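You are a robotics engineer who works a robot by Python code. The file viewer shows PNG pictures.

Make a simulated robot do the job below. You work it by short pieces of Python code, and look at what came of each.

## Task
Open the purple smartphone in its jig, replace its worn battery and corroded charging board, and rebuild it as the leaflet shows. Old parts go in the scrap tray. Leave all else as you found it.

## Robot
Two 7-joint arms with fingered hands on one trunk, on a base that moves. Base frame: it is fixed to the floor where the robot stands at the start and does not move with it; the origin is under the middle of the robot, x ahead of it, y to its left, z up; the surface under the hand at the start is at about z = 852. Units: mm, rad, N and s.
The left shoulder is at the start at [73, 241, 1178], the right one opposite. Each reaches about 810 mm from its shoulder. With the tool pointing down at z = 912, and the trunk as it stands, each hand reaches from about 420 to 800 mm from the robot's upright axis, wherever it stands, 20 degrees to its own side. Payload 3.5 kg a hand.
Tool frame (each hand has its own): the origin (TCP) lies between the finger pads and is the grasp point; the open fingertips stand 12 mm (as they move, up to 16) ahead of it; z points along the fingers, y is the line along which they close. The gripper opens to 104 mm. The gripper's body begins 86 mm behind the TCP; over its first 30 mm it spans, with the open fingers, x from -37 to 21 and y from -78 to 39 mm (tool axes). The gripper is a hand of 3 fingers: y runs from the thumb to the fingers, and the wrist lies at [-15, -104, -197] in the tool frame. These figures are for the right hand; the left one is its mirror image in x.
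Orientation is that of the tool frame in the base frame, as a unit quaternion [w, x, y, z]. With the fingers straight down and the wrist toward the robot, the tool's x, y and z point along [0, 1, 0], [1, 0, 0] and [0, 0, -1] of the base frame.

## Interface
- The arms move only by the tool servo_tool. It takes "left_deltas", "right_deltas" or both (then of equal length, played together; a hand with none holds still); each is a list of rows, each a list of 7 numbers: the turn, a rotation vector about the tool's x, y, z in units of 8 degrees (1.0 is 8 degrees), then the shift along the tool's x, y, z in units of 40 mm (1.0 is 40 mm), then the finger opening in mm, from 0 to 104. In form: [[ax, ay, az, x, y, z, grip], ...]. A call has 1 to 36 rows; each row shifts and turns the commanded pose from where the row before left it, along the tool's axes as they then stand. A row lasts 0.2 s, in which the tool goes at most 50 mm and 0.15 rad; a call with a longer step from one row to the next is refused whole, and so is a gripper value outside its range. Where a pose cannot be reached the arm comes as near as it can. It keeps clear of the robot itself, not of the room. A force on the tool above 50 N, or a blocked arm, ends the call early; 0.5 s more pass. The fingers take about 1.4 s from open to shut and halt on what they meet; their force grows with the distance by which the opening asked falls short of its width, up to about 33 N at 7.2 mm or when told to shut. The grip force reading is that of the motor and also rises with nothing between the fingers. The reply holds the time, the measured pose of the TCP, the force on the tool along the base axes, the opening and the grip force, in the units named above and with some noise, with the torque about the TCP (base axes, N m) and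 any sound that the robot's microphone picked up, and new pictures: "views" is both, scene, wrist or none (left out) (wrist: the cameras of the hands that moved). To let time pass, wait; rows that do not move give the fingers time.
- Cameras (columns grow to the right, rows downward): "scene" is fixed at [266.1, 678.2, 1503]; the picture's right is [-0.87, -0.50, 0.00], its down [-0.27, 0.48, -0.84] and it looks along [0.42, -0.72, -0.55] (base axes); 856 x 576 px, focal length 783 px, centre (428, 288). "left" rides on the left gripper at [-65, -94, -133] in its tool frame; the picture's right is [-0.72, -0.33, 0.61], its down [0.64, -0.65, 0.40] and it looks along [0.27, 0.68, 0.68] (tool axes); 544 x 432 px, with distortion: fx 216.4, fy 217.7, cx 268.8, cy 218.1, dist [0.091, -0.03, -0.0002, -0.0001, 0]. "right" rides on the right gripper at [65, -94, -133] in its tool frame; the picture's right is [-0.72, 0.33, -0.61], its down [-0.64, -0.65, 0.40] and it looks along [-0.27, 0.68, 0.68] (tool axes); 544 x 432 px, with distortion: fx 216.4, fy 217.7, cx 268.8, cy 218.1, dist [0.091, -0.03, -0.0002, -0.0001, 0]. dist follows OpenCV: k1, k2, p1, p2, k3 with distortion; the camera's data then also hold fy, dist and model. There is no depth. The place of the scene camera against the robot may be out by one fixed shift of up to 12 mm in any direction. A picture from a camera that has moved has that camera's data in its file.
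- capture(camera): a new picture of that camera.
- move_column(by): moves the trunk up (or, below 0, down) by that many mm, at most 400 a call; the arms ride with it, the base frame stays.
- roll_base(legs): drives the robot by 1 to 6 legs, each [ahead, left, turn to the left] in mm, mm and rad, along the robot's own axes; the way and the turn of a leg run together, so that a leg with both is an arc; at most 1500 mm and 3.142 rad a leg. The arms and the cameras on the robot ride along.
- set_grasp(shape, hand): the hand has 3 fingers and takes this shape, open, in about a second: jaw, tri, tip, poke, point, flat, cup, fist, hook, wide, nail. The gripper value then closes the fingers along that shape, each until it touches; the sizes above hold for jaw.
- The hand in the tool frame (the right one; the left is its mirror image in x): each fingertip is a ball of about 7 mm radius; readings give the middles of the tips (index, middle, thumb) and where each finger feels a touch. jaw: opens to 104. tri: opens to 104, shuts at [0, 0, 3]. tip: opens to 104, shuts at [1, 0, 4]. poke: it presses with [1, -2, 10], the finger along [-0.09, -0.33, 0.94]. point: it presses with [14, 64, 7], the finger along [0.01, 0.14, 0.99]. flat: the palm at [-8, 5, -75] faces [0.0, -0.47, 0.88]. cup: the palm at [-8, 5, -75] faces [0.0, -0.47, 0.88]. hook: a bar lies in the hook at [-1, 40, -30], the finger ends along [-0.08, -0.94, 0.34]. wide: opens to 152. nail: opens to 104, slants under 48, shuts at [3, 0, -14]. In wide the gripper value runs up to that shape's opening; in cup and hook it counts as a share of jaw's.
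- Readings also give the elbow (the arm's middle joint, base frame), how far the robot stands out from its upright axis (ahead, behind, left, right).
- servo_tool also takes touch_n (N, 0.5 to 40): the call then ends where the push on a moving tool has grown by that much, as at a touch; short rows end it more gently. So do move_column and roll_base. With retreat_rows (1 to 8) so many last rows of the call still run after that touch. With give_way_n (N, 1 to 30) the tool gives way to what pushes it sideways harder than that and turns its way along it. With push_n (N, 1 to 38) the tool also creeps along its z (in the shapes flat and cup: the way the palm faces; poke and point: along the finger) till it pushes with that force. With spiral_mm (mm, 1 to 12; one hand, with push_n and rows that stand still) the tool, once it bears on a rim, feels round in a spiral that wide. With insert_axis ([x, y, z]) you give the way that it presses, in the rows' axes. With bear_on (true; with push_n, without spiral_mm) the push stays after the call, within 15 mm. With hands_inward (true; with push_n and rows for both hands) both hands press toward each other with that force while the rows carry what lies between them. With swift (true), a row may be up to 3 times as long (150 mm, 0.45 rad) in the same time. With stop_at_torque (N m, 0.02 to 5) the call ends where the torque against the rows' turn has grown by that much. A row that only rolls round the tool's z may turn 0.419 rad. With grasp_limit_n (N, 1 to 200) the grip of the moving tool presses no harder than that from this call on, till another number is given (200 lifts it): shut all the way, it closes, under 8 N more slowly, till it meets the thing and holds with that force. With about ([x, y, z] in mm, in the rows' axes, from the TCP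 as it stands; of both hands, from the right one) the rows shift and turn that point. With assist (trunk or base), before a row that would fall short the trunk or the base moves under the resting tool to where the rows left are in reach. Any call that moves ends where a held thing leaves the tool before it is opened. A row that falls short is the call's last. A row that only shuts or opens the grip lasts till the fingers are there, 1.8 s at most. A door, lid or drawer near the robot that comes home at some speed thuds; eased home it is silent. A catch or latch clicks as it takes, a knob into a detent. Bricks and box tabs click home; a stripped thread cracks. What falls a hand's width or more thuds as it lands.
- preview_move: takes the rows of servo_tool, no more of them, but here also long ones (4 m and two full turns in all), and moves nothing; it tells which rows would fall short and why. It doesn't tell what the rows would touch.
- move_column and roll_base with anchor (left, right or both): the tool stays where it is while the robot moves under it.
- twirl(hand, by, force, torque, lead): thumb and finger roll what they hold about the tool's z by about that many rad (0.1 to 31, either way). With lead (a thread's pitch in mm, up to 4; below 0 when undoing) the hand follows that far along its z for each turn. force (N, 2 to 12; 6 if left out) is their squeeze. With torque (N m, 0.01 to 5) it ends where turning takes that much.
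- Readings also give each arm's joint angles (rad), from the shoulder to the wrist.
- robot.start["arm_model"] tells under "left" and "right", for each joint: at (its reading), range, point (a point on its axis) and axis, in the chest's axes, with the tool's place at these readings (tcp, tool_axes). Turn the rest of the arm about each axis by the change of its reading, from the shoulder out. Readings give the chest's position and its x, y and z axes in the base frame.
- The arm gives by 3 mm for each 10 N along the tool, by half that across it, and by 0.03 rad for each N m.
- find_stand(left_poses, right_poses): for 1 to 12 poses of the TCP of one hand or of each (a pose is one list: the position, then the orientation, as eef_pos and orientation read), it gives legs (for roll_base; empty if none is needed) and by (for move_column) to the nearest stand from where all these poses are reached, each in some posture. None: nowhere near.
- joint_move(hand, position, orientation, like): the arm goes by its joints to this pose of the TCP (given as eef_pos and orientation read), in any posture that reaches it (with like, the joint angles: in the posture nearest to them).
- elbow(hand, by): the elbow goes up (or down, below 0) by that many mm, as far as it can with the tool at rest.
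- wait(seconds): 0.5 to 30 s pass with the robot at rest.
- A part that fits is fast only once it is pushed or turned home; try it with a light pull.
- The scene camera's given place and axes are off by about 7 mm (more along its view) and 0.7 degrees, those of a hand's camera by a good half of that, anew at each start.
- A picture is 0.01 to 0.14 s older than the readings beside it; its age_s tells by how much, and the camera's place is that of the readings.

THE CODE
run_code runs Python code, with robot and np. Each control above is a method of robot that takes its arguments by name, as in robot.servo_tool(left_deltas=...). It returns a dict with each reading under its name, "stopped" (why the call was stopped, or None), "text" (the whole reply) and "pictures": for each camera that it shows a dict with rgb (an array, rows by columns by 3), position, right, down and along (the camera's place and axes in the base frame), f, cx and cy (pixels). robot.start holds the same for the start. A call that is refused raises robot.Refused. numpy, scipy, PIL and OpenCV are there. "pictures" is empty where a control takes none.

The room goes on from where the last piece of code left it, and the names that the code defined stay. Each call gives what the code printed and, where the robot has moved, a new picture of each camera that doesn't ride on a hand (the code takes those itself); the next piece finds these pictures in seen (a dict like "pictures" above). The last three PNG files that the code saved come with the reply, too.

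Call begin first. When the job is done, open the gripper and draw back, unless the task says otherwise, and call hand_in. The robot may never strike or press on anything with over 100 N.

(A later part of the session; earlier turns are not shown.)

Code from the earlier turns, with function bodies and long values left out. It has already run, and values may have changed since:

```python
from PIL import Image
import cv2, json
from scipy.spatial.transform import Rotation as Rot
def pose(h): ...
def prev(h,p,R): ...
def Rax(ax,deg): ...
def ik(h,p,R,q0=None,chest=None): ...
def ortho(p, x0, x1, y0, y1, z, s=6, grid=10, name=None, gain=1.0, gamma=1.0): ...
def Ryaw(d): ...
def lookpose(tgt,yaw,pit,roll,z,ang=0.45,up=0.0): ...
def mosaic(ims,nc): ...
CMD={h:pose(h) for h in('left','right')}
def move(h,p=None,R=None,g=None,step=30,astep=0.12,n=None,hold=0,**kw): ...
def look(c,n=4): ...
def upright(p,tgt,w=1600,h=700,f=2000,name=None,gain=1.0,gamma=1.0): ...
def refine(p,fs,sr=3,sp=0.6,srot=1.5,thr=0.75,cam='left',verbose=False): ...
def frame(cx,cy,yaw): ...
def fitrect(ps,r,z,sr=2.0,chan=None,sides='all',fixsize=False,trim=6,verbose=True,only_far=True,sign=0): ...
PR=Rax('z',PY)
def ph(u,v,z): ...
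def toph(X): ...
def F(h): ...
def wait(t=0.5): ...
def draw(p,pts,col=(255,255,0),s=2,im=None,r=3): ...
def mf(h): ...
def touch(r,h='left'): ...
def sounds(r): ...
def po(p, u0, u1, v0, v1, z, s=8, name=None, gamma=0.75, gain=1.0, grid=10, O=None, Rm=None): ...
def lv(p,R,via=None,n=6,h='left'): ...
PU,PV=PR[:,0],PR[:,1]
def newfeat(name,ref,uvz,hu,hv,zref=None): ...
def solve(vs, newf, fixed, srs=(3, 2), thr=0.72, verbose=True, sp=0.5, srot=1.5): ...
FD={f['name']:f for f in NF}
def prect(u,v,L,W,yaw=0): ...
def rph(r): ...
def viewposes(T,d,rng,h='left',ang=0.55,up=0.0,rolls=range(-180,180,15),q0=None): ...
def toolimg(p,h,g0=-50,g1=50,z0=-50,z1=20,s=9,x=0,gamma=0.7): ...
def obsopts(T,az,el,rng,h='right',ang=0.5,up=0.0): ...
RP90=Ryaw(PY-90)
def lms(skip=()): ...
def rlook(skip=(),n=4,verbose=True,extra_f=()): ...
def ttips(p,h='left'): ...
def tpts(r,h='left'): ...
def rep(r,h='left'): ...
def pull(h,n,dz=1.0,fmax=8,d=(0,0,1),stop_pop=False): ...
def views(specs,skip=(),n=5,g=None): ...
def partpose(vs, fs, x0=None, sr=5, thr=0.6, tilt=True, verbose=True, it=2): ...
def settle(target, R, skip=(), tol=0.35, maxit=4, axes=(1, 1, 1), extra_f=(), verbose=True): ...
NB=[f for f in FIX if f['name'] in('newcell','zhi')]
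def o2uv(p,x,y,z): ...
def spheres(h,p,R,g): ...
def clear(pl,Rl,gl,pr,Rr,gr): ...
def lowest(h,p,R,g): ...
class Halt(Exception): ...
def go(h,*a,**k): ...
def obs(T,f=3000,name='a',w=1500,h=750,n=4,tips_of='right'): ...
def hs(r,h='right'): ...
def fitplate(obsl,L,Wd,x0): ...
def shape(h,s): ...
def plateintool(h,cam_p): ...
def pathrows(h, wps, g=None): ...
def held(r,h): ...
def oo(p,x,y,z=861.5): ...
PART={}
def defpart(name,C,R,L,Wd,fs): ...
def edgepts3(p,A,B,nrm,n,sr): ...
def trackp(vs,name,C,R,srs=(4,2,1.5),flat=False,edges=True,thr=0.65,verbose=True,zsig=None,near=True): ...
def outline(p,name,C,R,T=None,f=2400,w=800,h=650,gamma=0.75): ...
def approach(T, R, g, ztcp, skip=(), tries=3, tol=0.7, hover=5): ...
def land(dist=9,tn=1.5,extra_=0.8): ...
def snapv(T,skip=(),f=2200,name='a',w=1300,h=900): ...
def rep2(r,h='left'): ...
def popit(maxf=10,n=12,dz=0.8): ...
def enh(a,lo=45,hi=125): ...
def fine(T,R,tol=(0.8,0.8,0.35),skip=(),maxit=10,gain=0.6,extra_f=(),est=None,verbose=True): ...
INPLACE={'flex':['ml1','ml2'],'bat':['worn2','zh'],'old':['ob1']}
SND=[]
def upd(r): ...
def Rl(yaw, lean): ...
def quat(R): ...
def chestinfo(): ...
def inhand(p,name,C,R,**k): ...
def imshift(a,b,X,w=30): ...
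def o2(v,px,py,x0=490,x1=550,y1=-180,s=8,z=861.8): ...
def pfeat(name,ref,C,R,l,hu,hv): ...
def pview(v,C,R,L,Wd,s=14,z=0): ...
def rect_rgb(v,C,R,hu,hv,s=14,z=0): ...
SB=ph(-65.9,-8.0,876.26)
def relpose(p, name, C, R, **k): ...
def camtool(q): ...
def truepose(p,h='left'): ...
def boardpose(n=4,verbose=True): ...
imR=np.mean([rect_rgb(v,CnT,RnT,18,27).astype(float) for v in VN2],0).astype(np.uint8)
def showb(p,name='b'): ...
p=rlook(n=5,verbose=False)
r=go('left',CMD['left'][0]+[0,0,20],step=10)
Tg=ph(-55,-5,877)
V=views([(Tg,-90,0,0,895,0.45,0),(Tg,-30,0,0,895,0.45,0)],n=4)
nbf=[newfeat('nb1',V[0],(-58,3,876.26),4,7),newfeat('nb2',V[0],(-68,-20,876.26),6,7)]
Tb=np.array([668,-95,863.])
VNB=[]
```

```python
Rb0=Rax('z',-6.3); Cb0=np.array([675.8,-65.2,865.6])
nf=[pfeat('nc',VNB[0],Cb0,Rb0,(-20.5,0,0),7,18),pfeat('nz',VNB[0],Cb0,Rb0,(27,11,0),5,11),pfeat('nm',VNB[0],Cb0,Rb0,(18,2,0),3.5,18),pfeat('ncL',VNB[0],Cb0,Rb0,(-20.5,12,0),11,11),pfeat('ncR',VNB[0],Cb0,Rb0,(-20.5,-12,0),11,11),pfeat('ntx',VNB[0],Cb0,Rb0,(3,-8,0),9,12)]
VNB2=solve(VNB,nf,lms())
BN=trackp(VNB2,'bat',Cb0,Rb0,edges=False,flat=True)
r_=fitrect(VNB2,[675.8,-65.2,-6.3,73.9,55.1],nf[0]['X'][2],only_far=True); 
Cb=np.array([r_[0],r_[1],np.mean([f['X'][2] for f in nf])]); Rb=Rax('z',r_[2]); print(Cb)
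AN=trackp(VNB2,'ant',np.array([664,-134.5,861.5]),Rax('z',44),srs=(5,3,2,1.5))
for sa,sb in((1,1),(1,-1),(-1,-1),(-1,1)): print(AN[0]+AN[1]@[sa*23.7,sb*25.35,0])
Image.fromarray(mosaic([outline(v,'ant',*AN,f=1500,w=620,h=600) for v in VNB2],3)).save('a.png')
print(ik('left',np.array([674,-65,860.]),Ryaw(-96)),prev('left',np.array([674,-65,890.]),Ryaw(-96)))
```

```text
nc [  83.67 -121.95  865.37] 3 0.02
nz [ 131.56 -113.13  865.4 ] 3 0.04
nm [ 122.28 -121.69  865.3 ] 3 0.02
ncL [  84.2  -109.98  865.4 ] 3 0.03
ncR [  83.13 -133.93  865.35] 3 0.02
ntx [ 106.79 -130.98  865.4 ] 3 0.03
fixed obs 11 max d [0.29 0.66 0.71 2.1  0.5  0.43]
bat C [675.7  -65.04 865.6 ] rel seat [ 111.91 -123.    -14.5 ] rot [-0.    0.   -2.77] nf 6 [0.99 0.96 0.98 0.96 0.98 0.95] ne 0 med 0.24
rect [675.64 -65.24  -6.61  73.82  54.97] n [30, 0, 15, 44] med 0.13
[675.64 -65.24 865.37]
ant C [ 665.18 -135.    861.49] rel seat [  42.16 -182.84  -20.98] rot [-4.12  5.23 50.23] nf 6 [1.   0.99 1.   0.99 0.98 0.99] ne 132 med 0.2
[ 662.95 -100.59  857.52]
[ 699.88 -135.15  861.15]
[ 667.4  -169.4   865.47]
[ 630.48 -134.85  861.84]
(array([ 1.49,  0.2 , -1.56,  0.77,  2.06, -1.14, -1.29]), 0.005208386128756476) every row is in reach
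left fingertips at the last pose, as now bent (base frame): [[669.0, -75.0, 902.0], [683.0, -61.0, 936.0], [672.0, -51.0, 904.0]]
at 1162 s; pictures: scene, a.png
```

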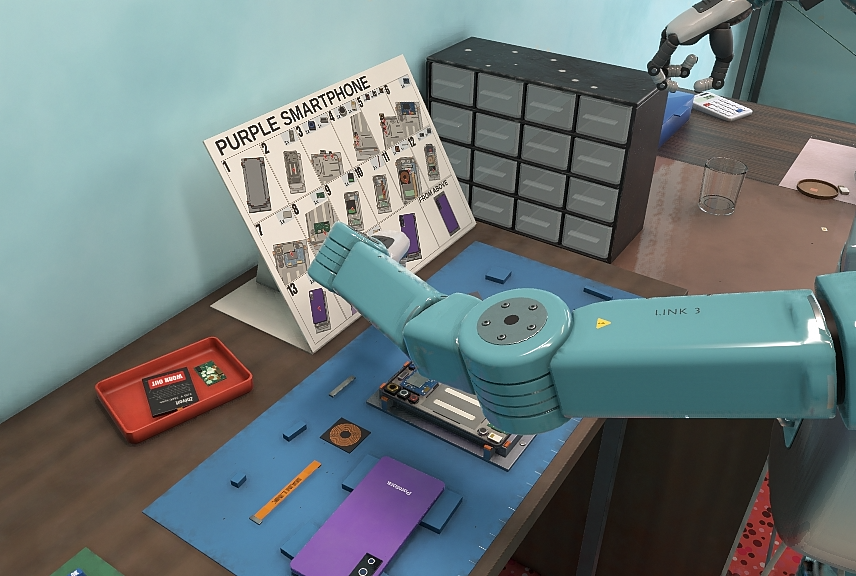

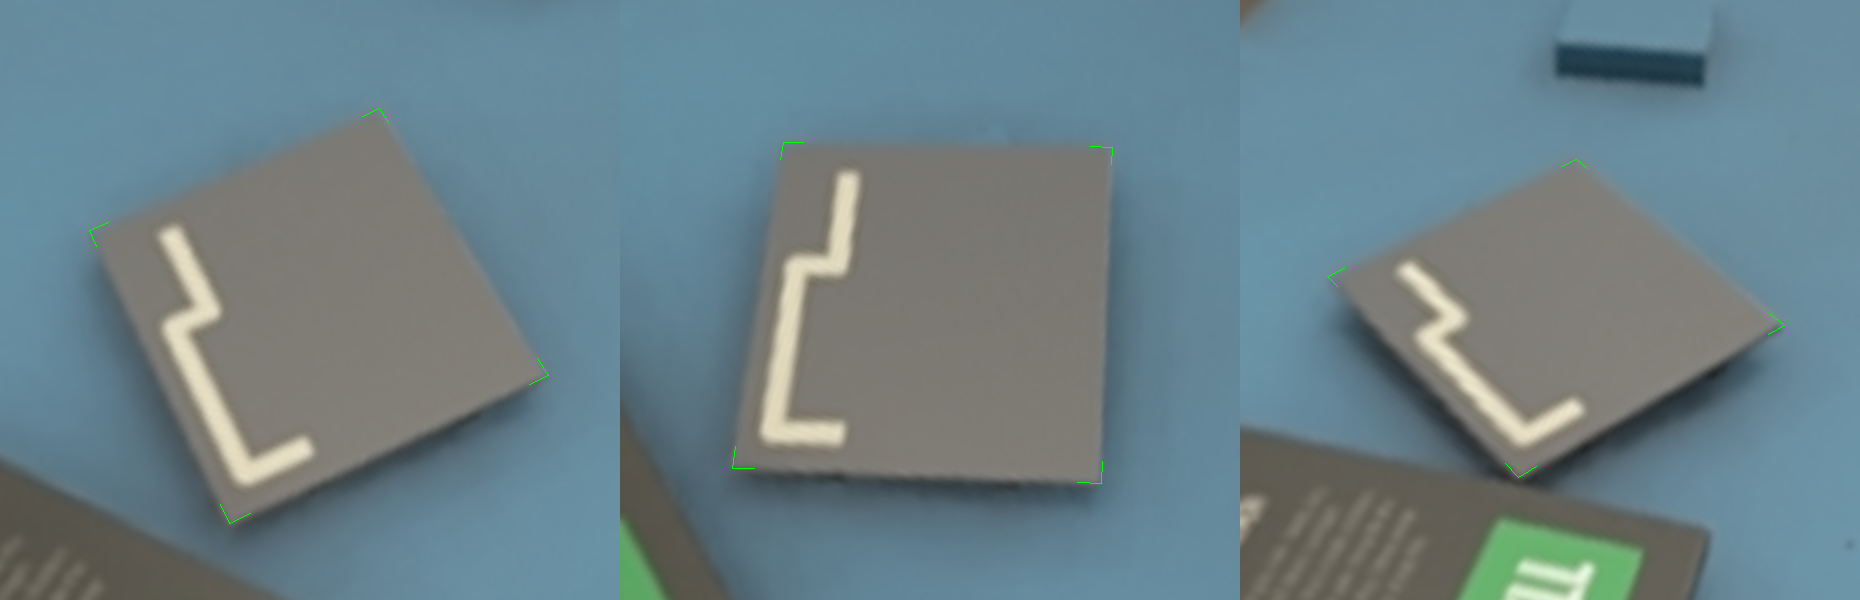

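```python
Cb=np.array([675.7,-65.1,865.38]); Rb=Rax('z',-6.5)
defpart('nbat',Cb,Rb,73.9,55.1,nf); PART['nbat']['C']=PART['bat']['C']; PART['nbat']['R']=PR
NBF=list(nf)
def fine2(T,R,fs,tol=(0.7,0.7,0.4),maxit=8,gain=0.7,fmax=2.5,verbose=True):
    T=np.array(T,float)
    for k in range(maxit+1):
        p=refine(look('left',2),fs,sr=3); pt,Rt=truepose(p); e=T-pt; el=R.T@e
        if verbose: print('  e(tool)',el,'lm' if 'd' in p else '--', np.degrees(Rot.from_matrix(R@Rt.T).as_rotvec()) if k==0 else '')
        if np.all(np.abs(el)<tol) or k==maxit: return p
        r=move('left',CMD['left'][0]+e*gain,hold=2,blend=0)
        if r['stopped'] or np.linalg.norm(r['left_mean force'])>fmax: print('  contact'); rep2(r); return refine(look('left',2),fs,sr=3)
RBn=Ryaw(-96.5); TB=Cb+Rb@[-2.7,-0.6,-5.4]
go('left',[700,-60,915],RBn,g=57,step=20)
go('left',TB+[0,0,25],step=15,hold=1); go('left',TB+[0,0,9],step=6,hold=2)
p=fine2(TB+[0,0,9],RBn,NBF+lms(),tol=(1,0.7,1),maxit=4)
r=go('left',CMD['left'][0]-[0,0,8.5],step=1.5,hold=2,touch_n=2,blend=0)
p=fine2(TB,RBn,NBF+lms(),tol=(1.2,0.9,0.35),maxit=8)
r=wait(0.5); rep2(r)
upright(p,Cb,w=1300,h=900,f=1500,name='a',gamma=0.7);
```

```text
e(tool) [ 0.97 -0.96 -1.27] lm [-0.01  0.23 -0.07]
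  e(tool) [-0.43  0.79  0.08] lm 
  e(tool) [0.41 0.03 0.07] lm 
  e(tool) [-1.82 -1.16  1.05] lm [-0.09  0.28 -0.11]
  e(tool) [ 0.03 -0.13  0.17] lm 
t 1170.5 [  99.4  -123.84  860.1 ] F [ 0.1 -0.1  0.1] gap 57.4 gf 0.1 [] []
at 1171 s; pictures: scene, a.png
```

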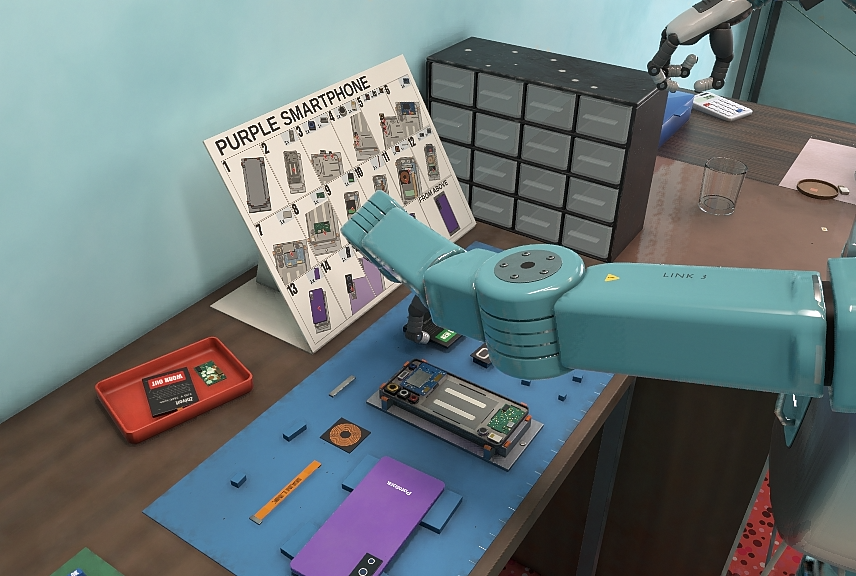

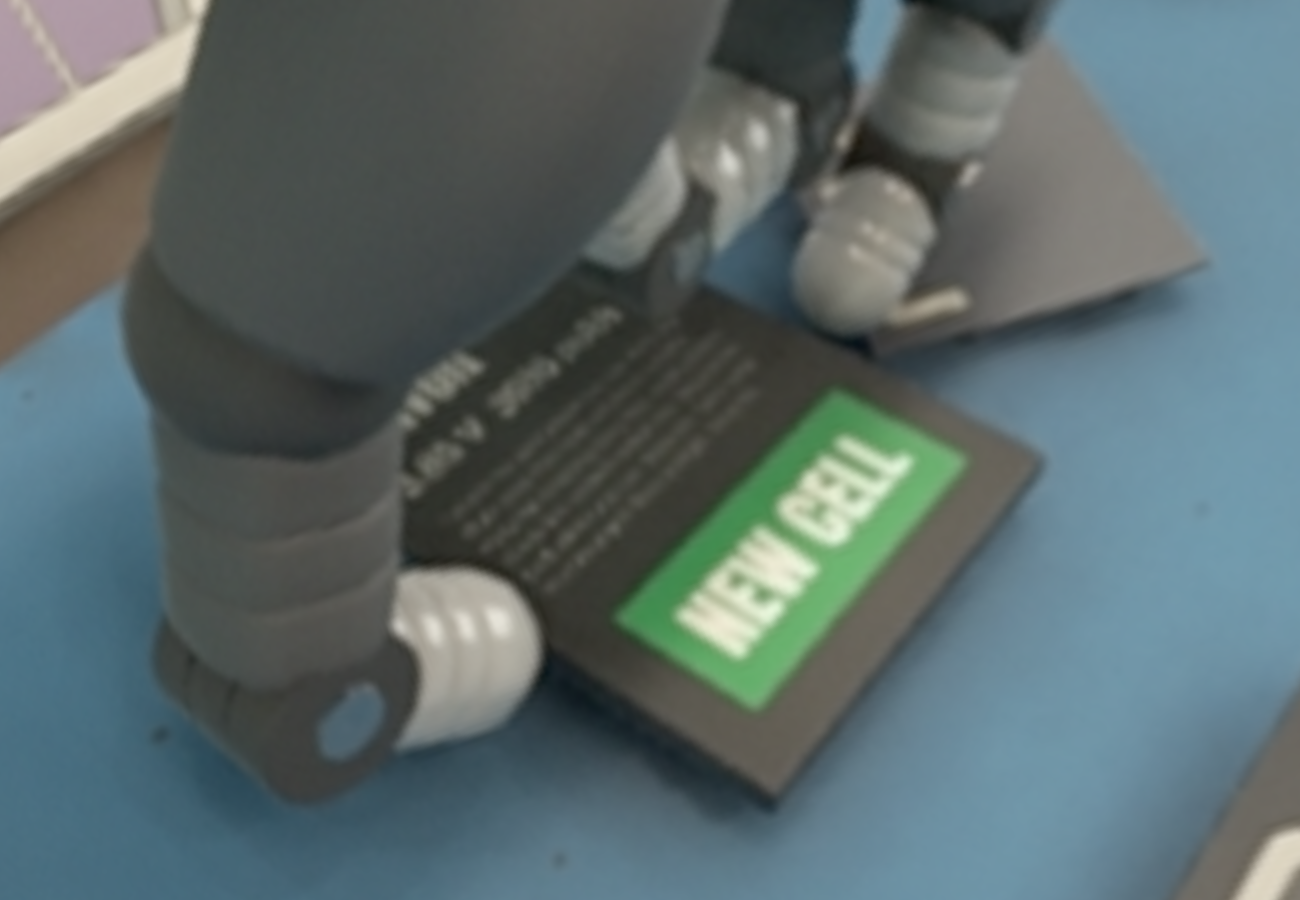

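```python
r=move('left',g=48,hold=6,blend=0,grasp_limit_n=7); rep2(r); print(np.array(r['left_fingertips'])[[0,2]].tolist())
if held(r,'left'):
    r=move('left',CMD['left'][0]+[0,0,4],step=1,hold=1,blend=0); rep2(r)
    a=look('left',2); r=wait(2); rep2(r); b=look('left',3)
    pt,Rt=truepose(b); print(imshift(a,b,pt+Rt@[-18,8,-5.4]))
    C2,R2=trackp([b],'nbat',pt+Rt@[2.7,-0.6,-5.4],Rt@RP90.T@PR,edges=False,zsig=0.3); print(Rt.T@(C2-pt))
    upright(b,Cb,w=1300,h=900,f=1500,name='a',gamma=0.7);
```

```text
STOPPED: stopped in row 3 (left hand): the held thing left the tool; the commanded pose is now the measured one
t 1172.2 [  99.41 -123.94  860.1 ] F [0.2 0.1 0.1] gap 48.2 gf 0.0 [] []
[[-1.2, 30.4, -13.5], [-1.2, -31.7, -14.0]]
at 1172 s; pictures: scene
```

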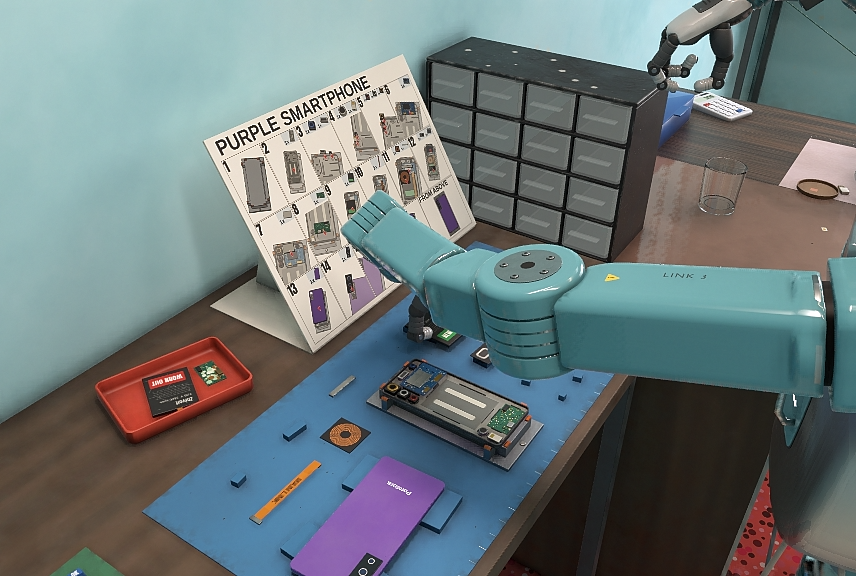

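```python
p=refine(look('left',3),lms(),verbose=True)
upright(p,Cb,w=1300,h=900,f=1500,name='a',gamma=0.7); print(truepose(p)[0]-TB)
C2,R2=trackp([p],'nbat',Cb,Rb,edges=False,flat=True); print(Rb.T@(C2-Cb))
```

```text
['clipRF', 'p14'] d [ 0.2  -1.85  0.5  -0.42  0.39  0.84] rms 0.040609069601068803
[-0.29 -0.22  0.58]
nbat C [675.17 -68.86 865.38] rel seat [ 111.62 -126.85  -14.72] rot [ 0.    0.   -2.24] nf 5 [0.98 0.94 0.98 0.98 0.81] ne 0 med 0.2
[-0.1 -3.8  0. ]
at 1172 s; pictures: a.png
```

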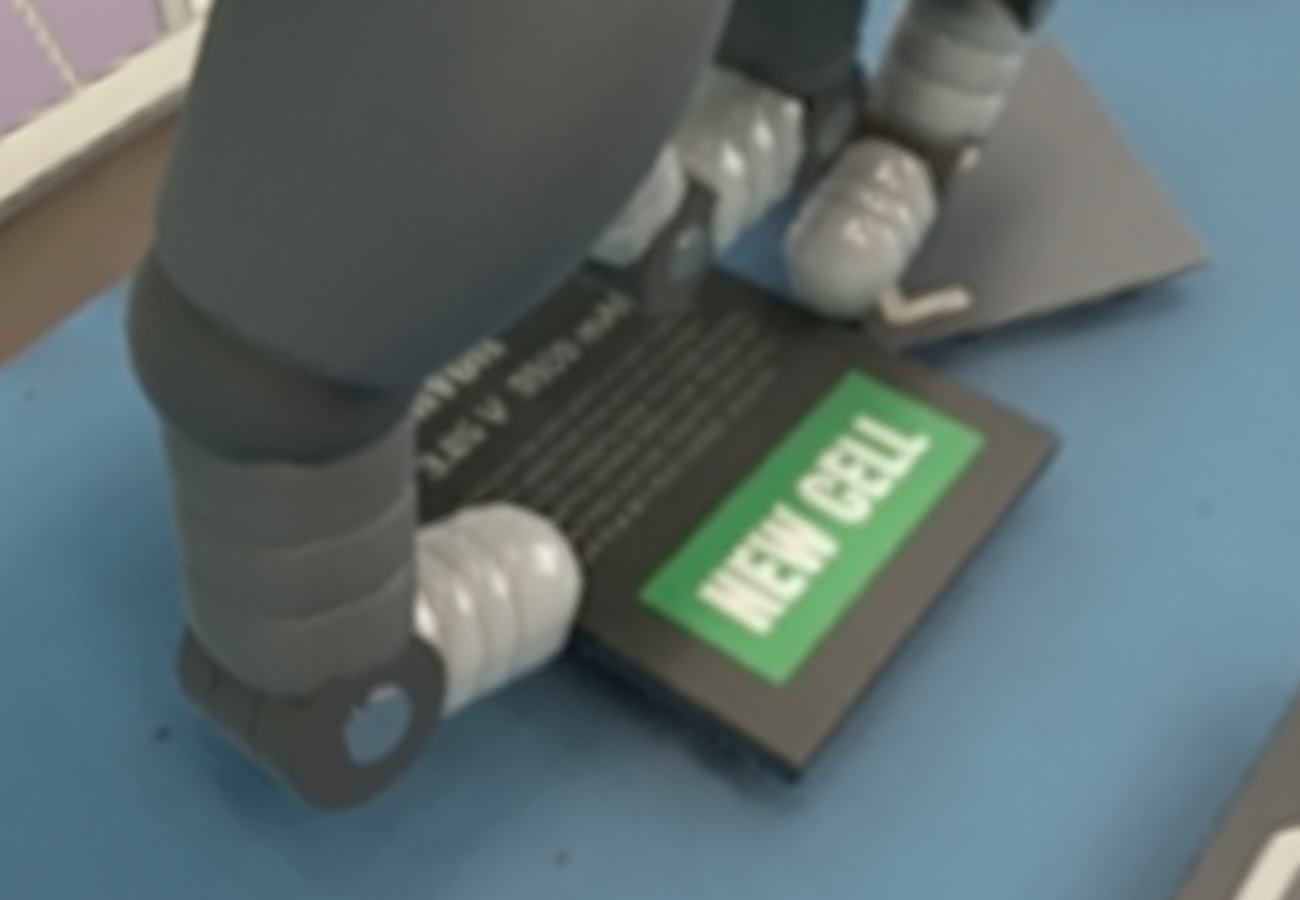

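```python
go('left',CMD['left'][0]+[0,0,9],step=4); go('left',g=57.5,hold=2)
go('left',CMD['left'][0]+[0,-3,0],hold=2)
pp=look('left',4)
Cb,Rb=trackp([pp],'nbat',C2,R2,edges=False,flat=True)
NBF=[pfeat(f['name'],pp,Cb,Rb,l,f['hu'],f['hv']) for f,l,_,_ in PART['nbat']['fs'] if f['name'] in('nc','ncL','ncR','ntx')]
yb=np.degrees(np.arctan2(Rb[1,0],Rb[0,0])); print(Cb,yb)
RBn=Rax('z',yb)@Rax('x',1.0)@Ryaw(-90); TB=Cb+Rb@[-2.7,-0.6,-6.7]
print('idx/thumb dz',(RBn@[0,28,0])[2])
go('left',TB+[0,0,10],RBn,step=4,hold=2)
p=fine2(TB+[0,0,10],RBn,NBF,tol=(1,0.7,1),maxit=4)
r=go('left',CMD['left'][0]-[0,0,9.5],step=1.5,hold=2,touch_n=2,blend=0)
p=fine2(TB,RBn,NBF,tol=(1.2,0.8,0.35),maxit=8)
r=wait(0.5); rep2(r)
r=move('left',g=54,hold=4,blend=0); rep2(r); print(np.array(r['left_fingertips'])[[0,2]].tolist())
p=look('left',3); upright(p,Cb,w=1300,h=900,f=1500,name='a',gamma=0.7);
```

```text
nbat C [674.95 -69.74 865.38] rel seat [ 111.46 -127.75  -14.72] rot [ 0.   -0.   -2.73] nf 6 [0.98 0.77 0.95 0.98 0.98 0.87] ne 0 med 0.32
[674.95 -69.74 865.38] -6.428099156182277
idx/thumb dz -0.4886673802439383
  e(tool) [-0.1  -1.44  0.38] lm [0.09 0.07 0.13]
  e(tool) [-0.24 -0.31  0.01] lm 
  e(tool) [-0.74 -0.07  0.98] lm [ 0.23 -0.1   0.11]
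  e(tool) [-0.06  0.57 -0.04] lm 
t 1179.5 [ 100.37 -126.49  858.4 ] F [-0.4 -0.1 -0.1] gap 57.3 gf 0.1 [] []
t 1181.0 [ 100.38 -126.59  858.4 ] F [-0.   0.1  0. ] gap 56.1 gf 7.3 [('idx', [0.2, 28.4, -6.8]), ('thb', [0.2, -28.3, -5.9])] []
[[0.0, 33.0, -7.6], [0.3, -34.0, -9.2]]
at 1181 s; pictures: scene, a.png
```

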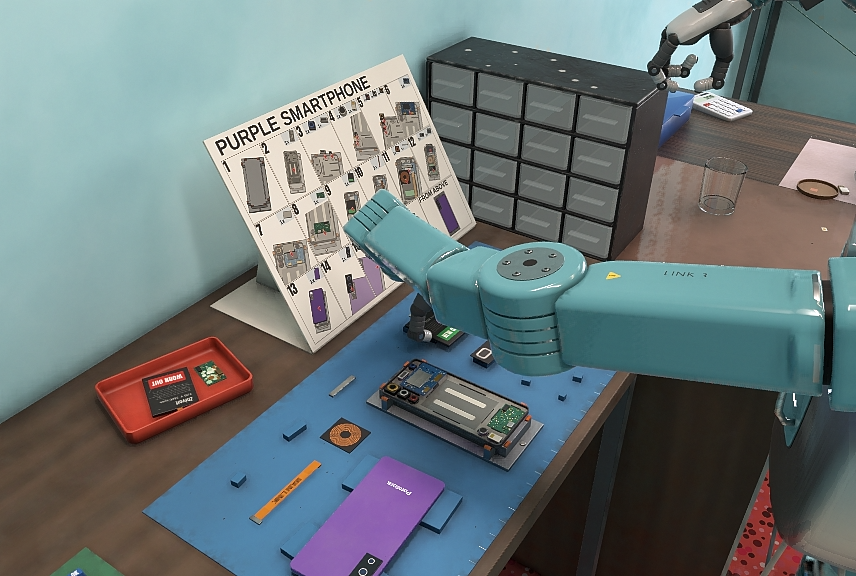

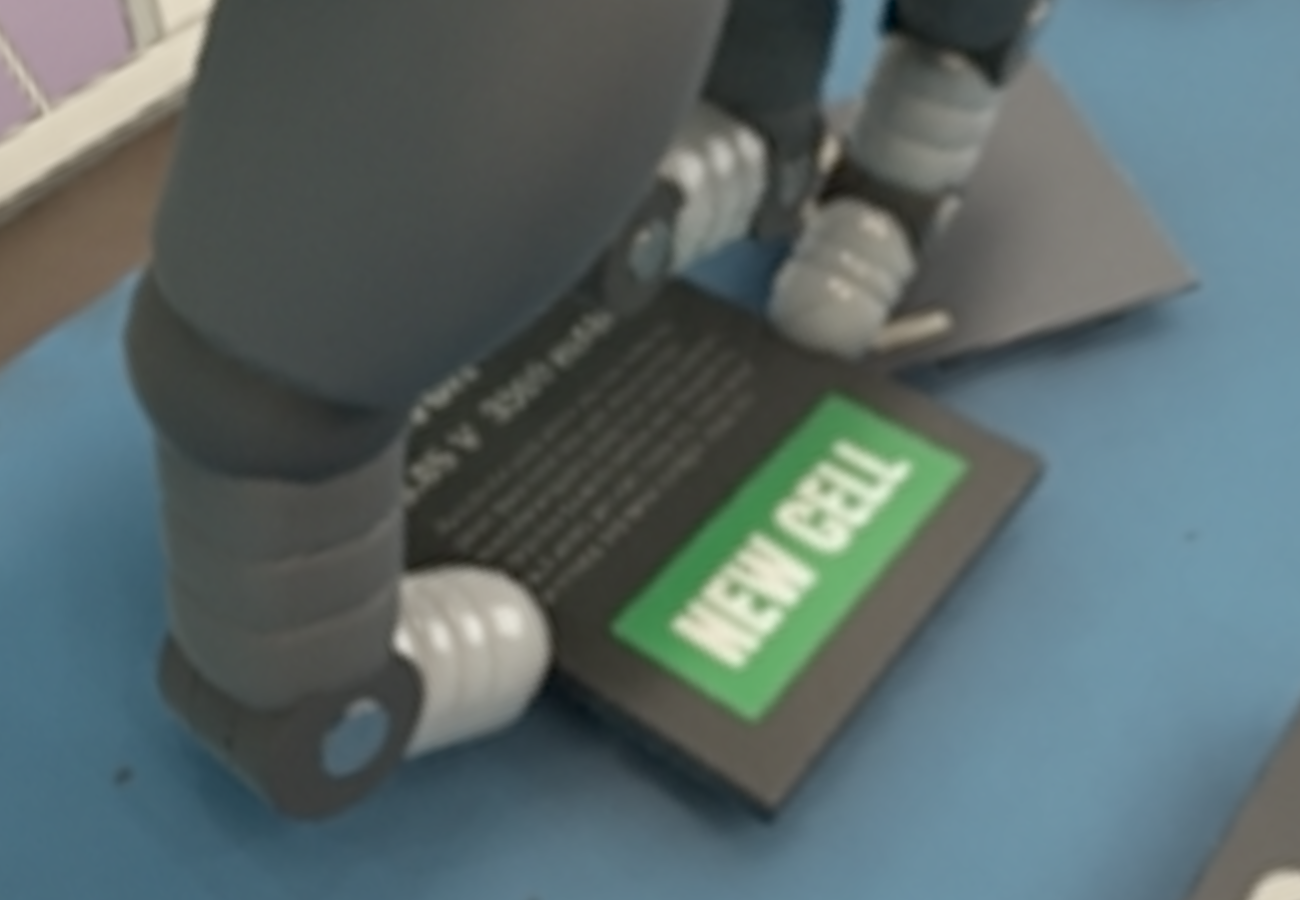

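```python
r=move('left',g=59.2,hold=3,blend=0); rep2(r)
pp=look('left',3); C2,R2=trackp([refine(pp,[],sr=3)],'nbat',Cb,Rb,edges=False,flat=True); print(Rb.T@(C2-Cb))
TB=Cb+Rb@[-2.7,-0.6,-5.9]
p=fine2(TB,RBn,NBF,tol=(1.2,0.8,0.25),maxit=8)
r=move('left',g=55,hold=4,blend=0); rep2(r); print(np.array(r['left_fingertips'])[[0,2]].tolist())
r=move('left',g=51.8,hold=4,blend=0); rep2(r); print(np.array(r['left_fingertips'])[[0,2]].tolist())
p=look('left',3); upright(p,Cb,w=1300,h=900,f=1500,name='a',gamma=0.7);
```

```text
t 1182.0 [ 100.37 -126.49  858.8 ] F [0.  0.2 0.3] gap 59.1 gf 0.0 [('idx', [0.5, 27.8, -5.8]), ('thb', [0.2, -28.0, -5.7])] []
nbat C [674.55 -68.53 865.38] rel seat [ 110.99 -126.56  -14.72] rot [ 0.   -0.   -2.81] nf 5 [0.98 0.94 0.99 0.98 0.87] ne 0 med 0.19
[-0.53  1.16 -0.  ]
  e(tool) [-0.11  1.01 -0.59] lm [ 0.06 -0.08  0.12]
  e(tool) [-0.69  0.56 -0.87] lm 
  e(tool) [-0.49  0.53 -0.85] lm 
  e(tool) [-1.53 -1.86  0.97] -- 
  e(tool) [-0.28  1.1   0.51] lm 
  e(tool) [-0.27  0.84 -0.36] lm 
  e(tool) [-0.48  0.92 -0.52] lm 
  e(tool) [0.04 1.62 0.3 ] lm 
  e(tool) [ 1.81 -3.04  0.47] -- 
t 1191.3 [  97.99 -129.95  861.2 ] F [ 0.  -0.1  0.3] gap 57.2 gf 7.0 [('idx', [0.1, 27.1, -6.2]), ('thb', [0.3, -28.9, -3.0])] []
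[[0.0, 32.6, -6.9], [0.4, -33.1, -7.9]]
t 1192.6 [  98.18 -129.83  861.  ] F [-0.4 -0.8  1.8] gap 55.3 gf 6.0 [('idx', [-1.0, 27.8, -6.9]), ('thb', [1.9, -28.8, -2.2])] []
[[-0.6, 32.1, -8.0], [0.3, -31.9, -9.1]]
at 1193 s; pictures: scene, a.png
```

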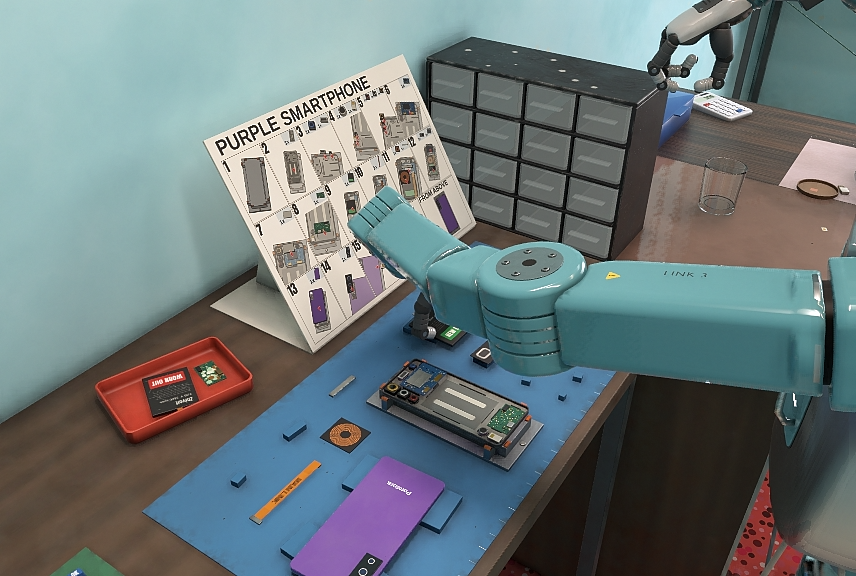

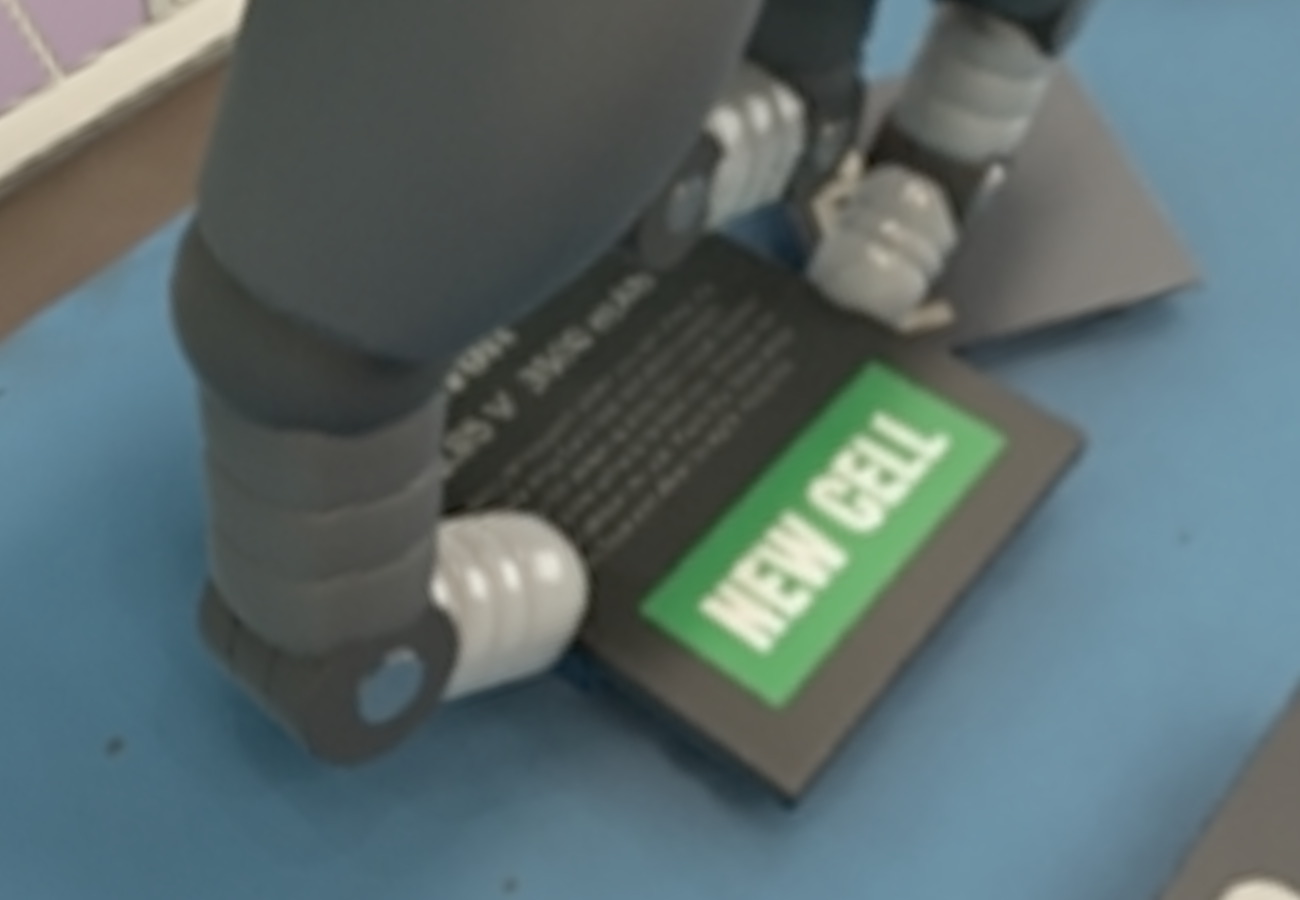

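```python
r=move('left',CMD['left'][0]+[0,0,0.5],g=62,hold=3,blend=0); rep2(r)
r=go('left',CMD['left'][0]+[0,0,8],step=3); rep2(r); go('left',CMD['left'][0]+[0,0,25],step=10)
VNB=[]
for yaw,pit in ((-55,0),(-10,0)):
    p_,R_=lookpose(np.array([668,-85,863.]),yaw,pit,0,902,0.45)
    VNB.append(refine(lv(p_,R_,n=4),lms(),verbose=True))
C2,R2=trackp(VNB,'nbat',Cb+[0,-3,0],Rb,edges=False); C2,R2=trackp(VNB,'nbat',np.r_[C2[:2],865.38],Rb,edges=False,flat=True)
AN=trackp(VNB,'ant',*AN)
Image.fromarray(mosaic([ortho(v,620,735,-180,-25,865.5,s=5,gamma=0.75) for v in VNB],2)).save('a.png')
```

```text
t 1194.2 [  98.08 -129.74  860.8 ] F [0.1 0.2 0.9] gap 62.1 gf 0.2 [('idx', [-3.0, 33.0, 4.0]), ('thb', [-0.3, -27.7, -4.5])] []
t 1195.3 [  98.42 -130.32  867.7 ] F [0.6 0.1 0. ] gap 62.1 gf 0.0 [] []
['clipRF', '13'] d [ 0.35 -0.55  0.5  -0.4   0.07  0.92] rms 0.031611897662511816
['ringY', 'clipLF', '14', 'p14', 'p7', 'p8', 'ear', 'mbR', 'shield'] d [-0.31  0.33  0.09 -0.55 -0.02 -0.19] rms 0.2135231127580334
nbat C [671.37 -72.77 865.57] rel seat [ 108.09 -131.    -14.53] rot [-0.09  0.04 -3.31] nf 12 [0.99 0.98 0.97 0.99 0.99 0.87 0.99 0.99 0.97 0.99 1.   0.87] ne 0 med 0.25
nbat C [671.43 -72.82 865.38] rel seat [ 108.16 -131.04  -14.72] rot [ 0.   -0.   -3.29] nf 12 [0.99 0.98 0.97 0.99 0.99 0.87 0.99 0.99 0.97 0.99 0.99 0.87] ne 0 med 0.23
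ant C [ 664.99 -134.85  861.83] rel seat [  41.96 -182.7   -20.64] rot [-3.78  5.26 50.4 ] nf 4 [1.   0.99 1.   0.99] ne 86 med 0.19
at 1200 s; pictures: scene, a.png
```

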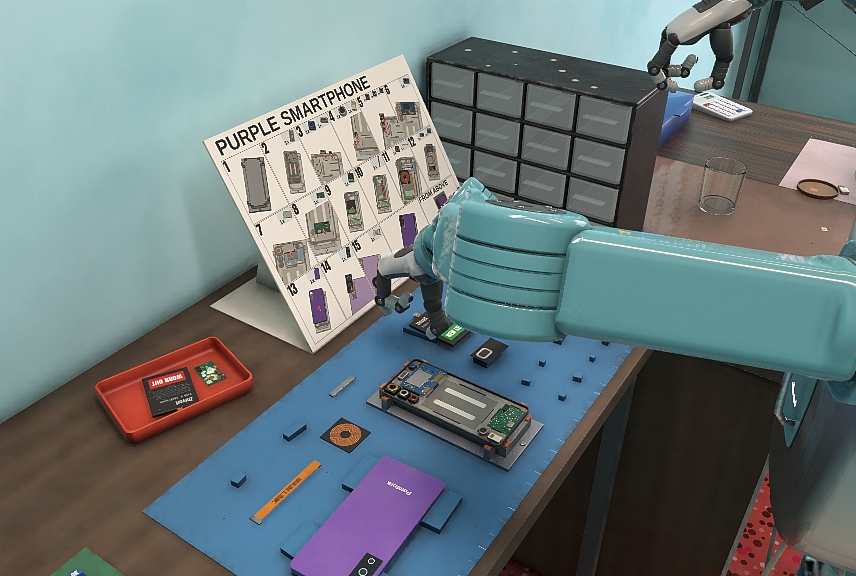

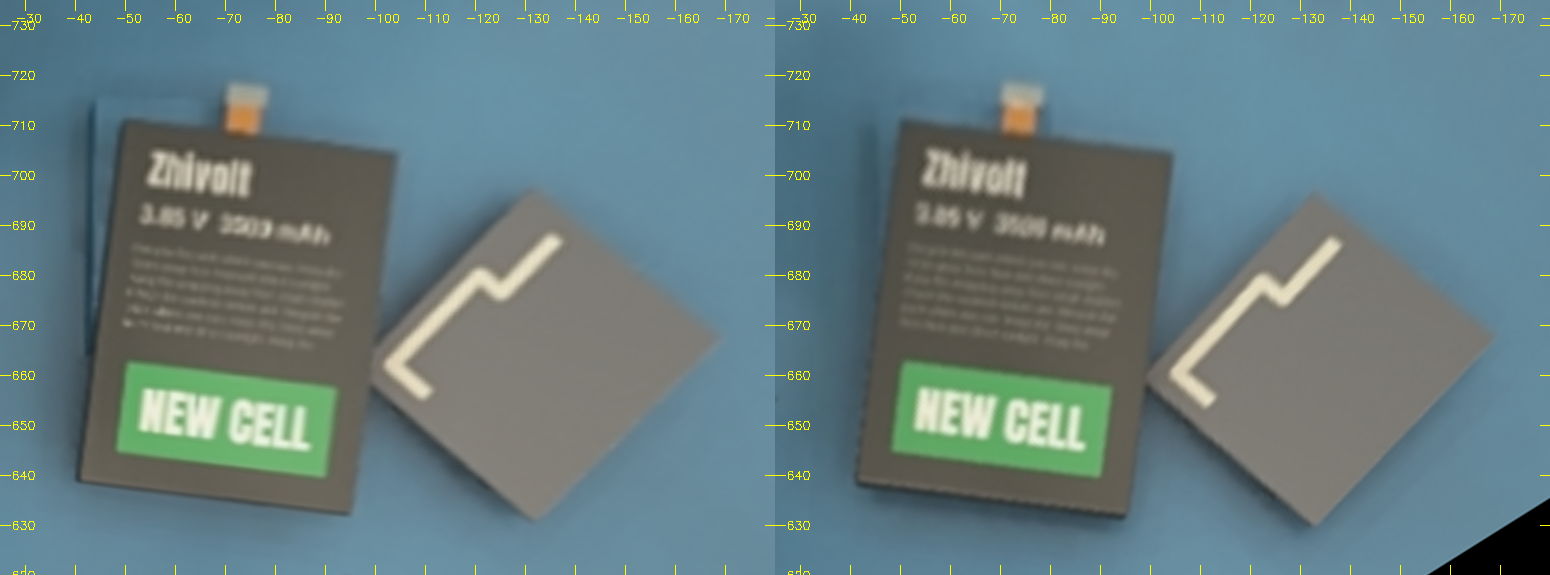

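```python
Cb,Rb=C2.copy(),R2.copy(); 
NBF=[pfeat(f['name'],VNB[0],Cb,Rb,l,f['hu'],f['hv']) for f,l,_,_ in PART['nbat']['fs'] if f['name'] in('nc','ncL','ncR','ntx')]
yb=np.degrees(np.arctan2(Rb[1,0],Rb[0,0]))
RBn=Rax('z',yb)@Rax('x',0.7)@Ryaw(-90); TB=Cb+Rb@[-2.7,-0.5,-5.9]
go('left',TB+[0,0,35],RBn,g=53.5,step=20); go('left',TB+[0,0,7],step=6,hold=2)
p=fine2(TB+[0,0,6],RBn,NBF,tol=(1,0.5,1),maxit=6)
print(np.array(wait(0.5)['left_fingertips'])[[0,2]].tolist())
e=TB-truepose(p)[0]
r=move('left',CMD['left'][0]+[0,0,e[2]],step=0.8,hold=2,touch_n=2,blend=0); rep2(r)
p=refine(look('left',3),NBF,verbose=True); print('err',Rb.T@(TB-truepose(p)[0])); pu=look('left',1); print('raw err',Rb.T@(TB-truepose(pu)[0]))
upright(p,Cb,w=1300,h=900,f=1500,name='a',gamma=0.7);
```

```text
e(tool) [0.91 0.06 1.66] lm [ 0.22  0.04 -0.07]
  e(tool) [-0.43 -0.42 -0.44] lm 
[[0.1, 34.0, -9.4], [0.5, -34.8, -11.5]]
t 1208.0 [  96.53 -132.15  862.2 ] F [-0.2  0.3  0.5] gap 53.8 gf 0.1 [] []
['nc', 'ncL', 'ncR', 'ntx'] d [ 1.12 -0.5  -0.25 -0.57 -0.73 -0.02] rms 0.08038460437859629
err [-0.5   0.57 -1.26]
raw err [-1.84  0.75 -1.62]
at 1208 s; pictures: scene, a.png
```

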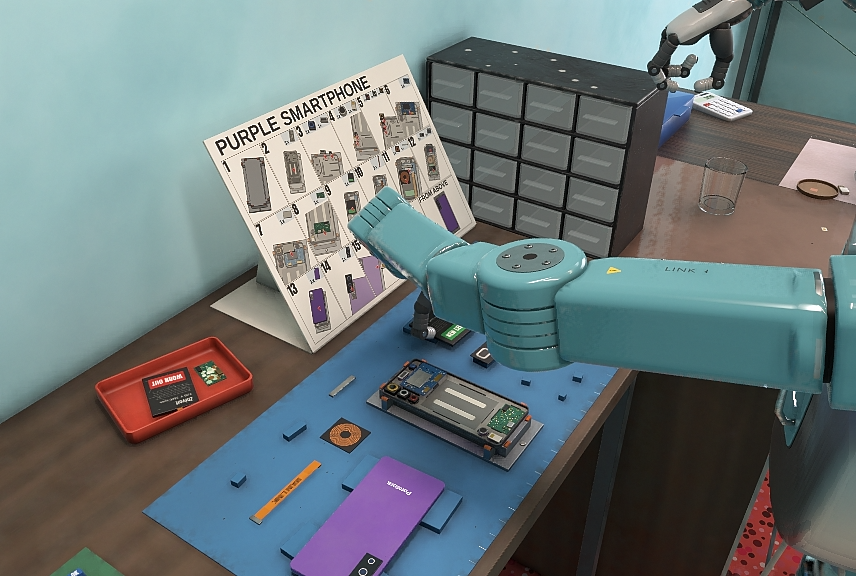

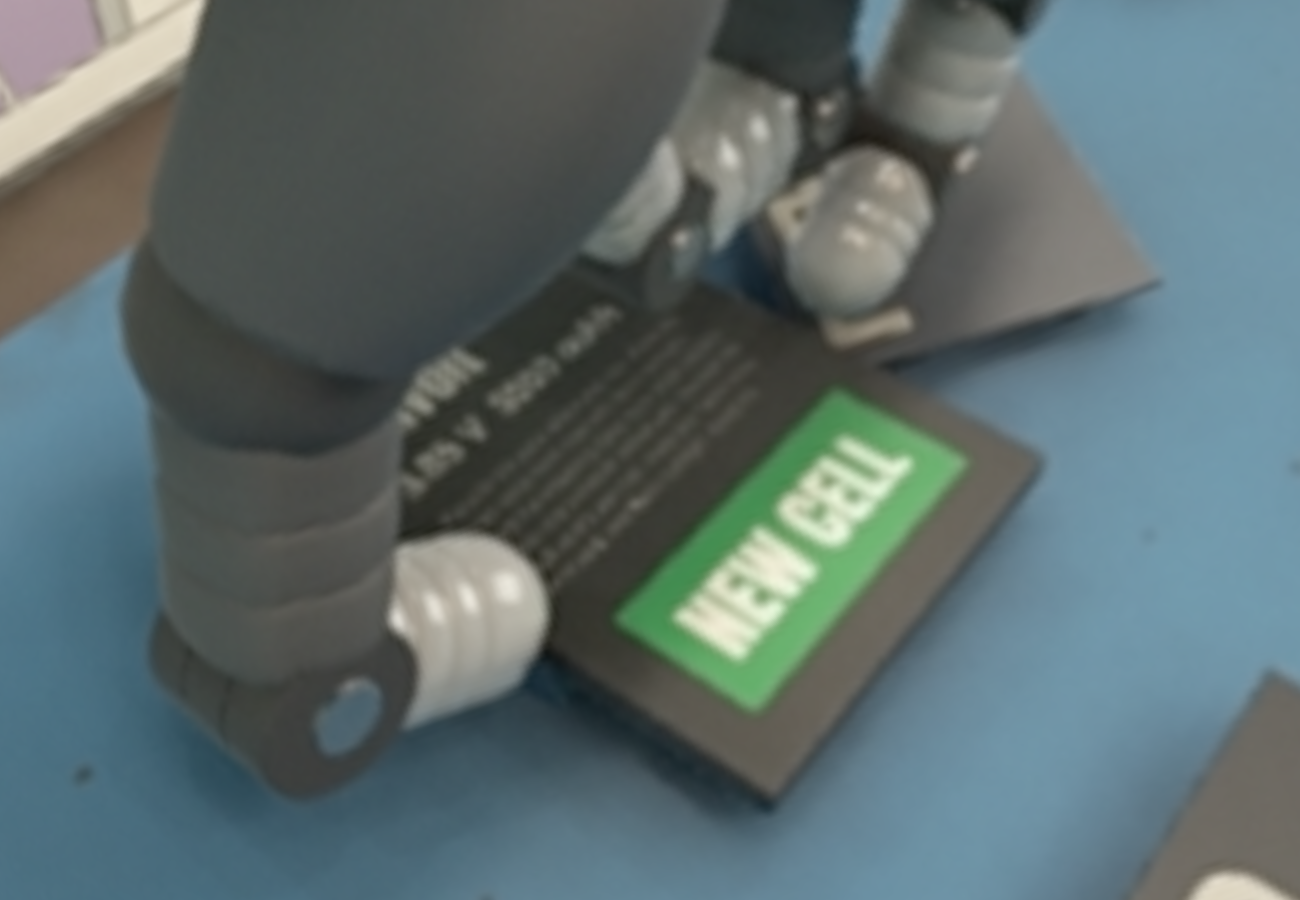

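```python
for k in range(4):
    p=refine(look('left',2),NBF+lms(),verbose=False); e=TB-truepose(p)[0]; e2=TB-pose('left')[0]; print(Rb.T@e,Rb.T@e2)
    ez=0.7*e[2]+0.3*e2[2]
    if abs(ez)<0.35: break
    r=move('left',CMD['left'][0]+[0,0,ez*0.8],hold=2,blend=0); rep2(r)
r=move('left',g=49.5,hold=5,blend=0); rep2(r); print(np.array(r['left_fingertips'])[[0,2]].tolist())
p=look('left',3); upright(p,Cb,w=1300,h=900,f=1500,name='a',gamma=0.7);
```

```text
[-0.54  0.56 -1.3 ] [ 0.68  1.   -2.72]
t 1208.7 [  97.65 -129.27  858.8 ] F [ 0.3  0.  -0.3] gap 53.8 gf 0.0 [] []
[-0.63 -0.78  0.67] [-0.27 -1.93  0.68]
t 1209.4 [  96.66 -129.53  860.5 ] F [ 0.2 -0.   0.1] gap 53.8 gf 0.0 [] []
[-0.71 -0.68 -0.22] [ 0.69 -1.61 -1.02]
t 1210.2 [  97.54 -130.68  859.3 ] F [-0.   0.1  0. ] gap 53.8 gf 0.1 [] []
[-0.88  0.05  0.92] [-0.25 -0.52  0.18]
t 1210.9 [  98.22 -130.33  861.  ] F [0.3 0.1 0.3] gap 53.8 gf 0.2 [] []
t 1212.7 [  98.32 -130.33  861.2 ] F [0.3 0.1 0.4] gap 52.9 gf 6.8 [('idx', [3.2, 28.5, -3.6]), ('thb', [3.1, -27.6, -3.1])] []
[[-1.4, 30.8, -9.3], [0.5, -31.3, -10.7]]
at 1213 s; pictures: scene, a.png
```

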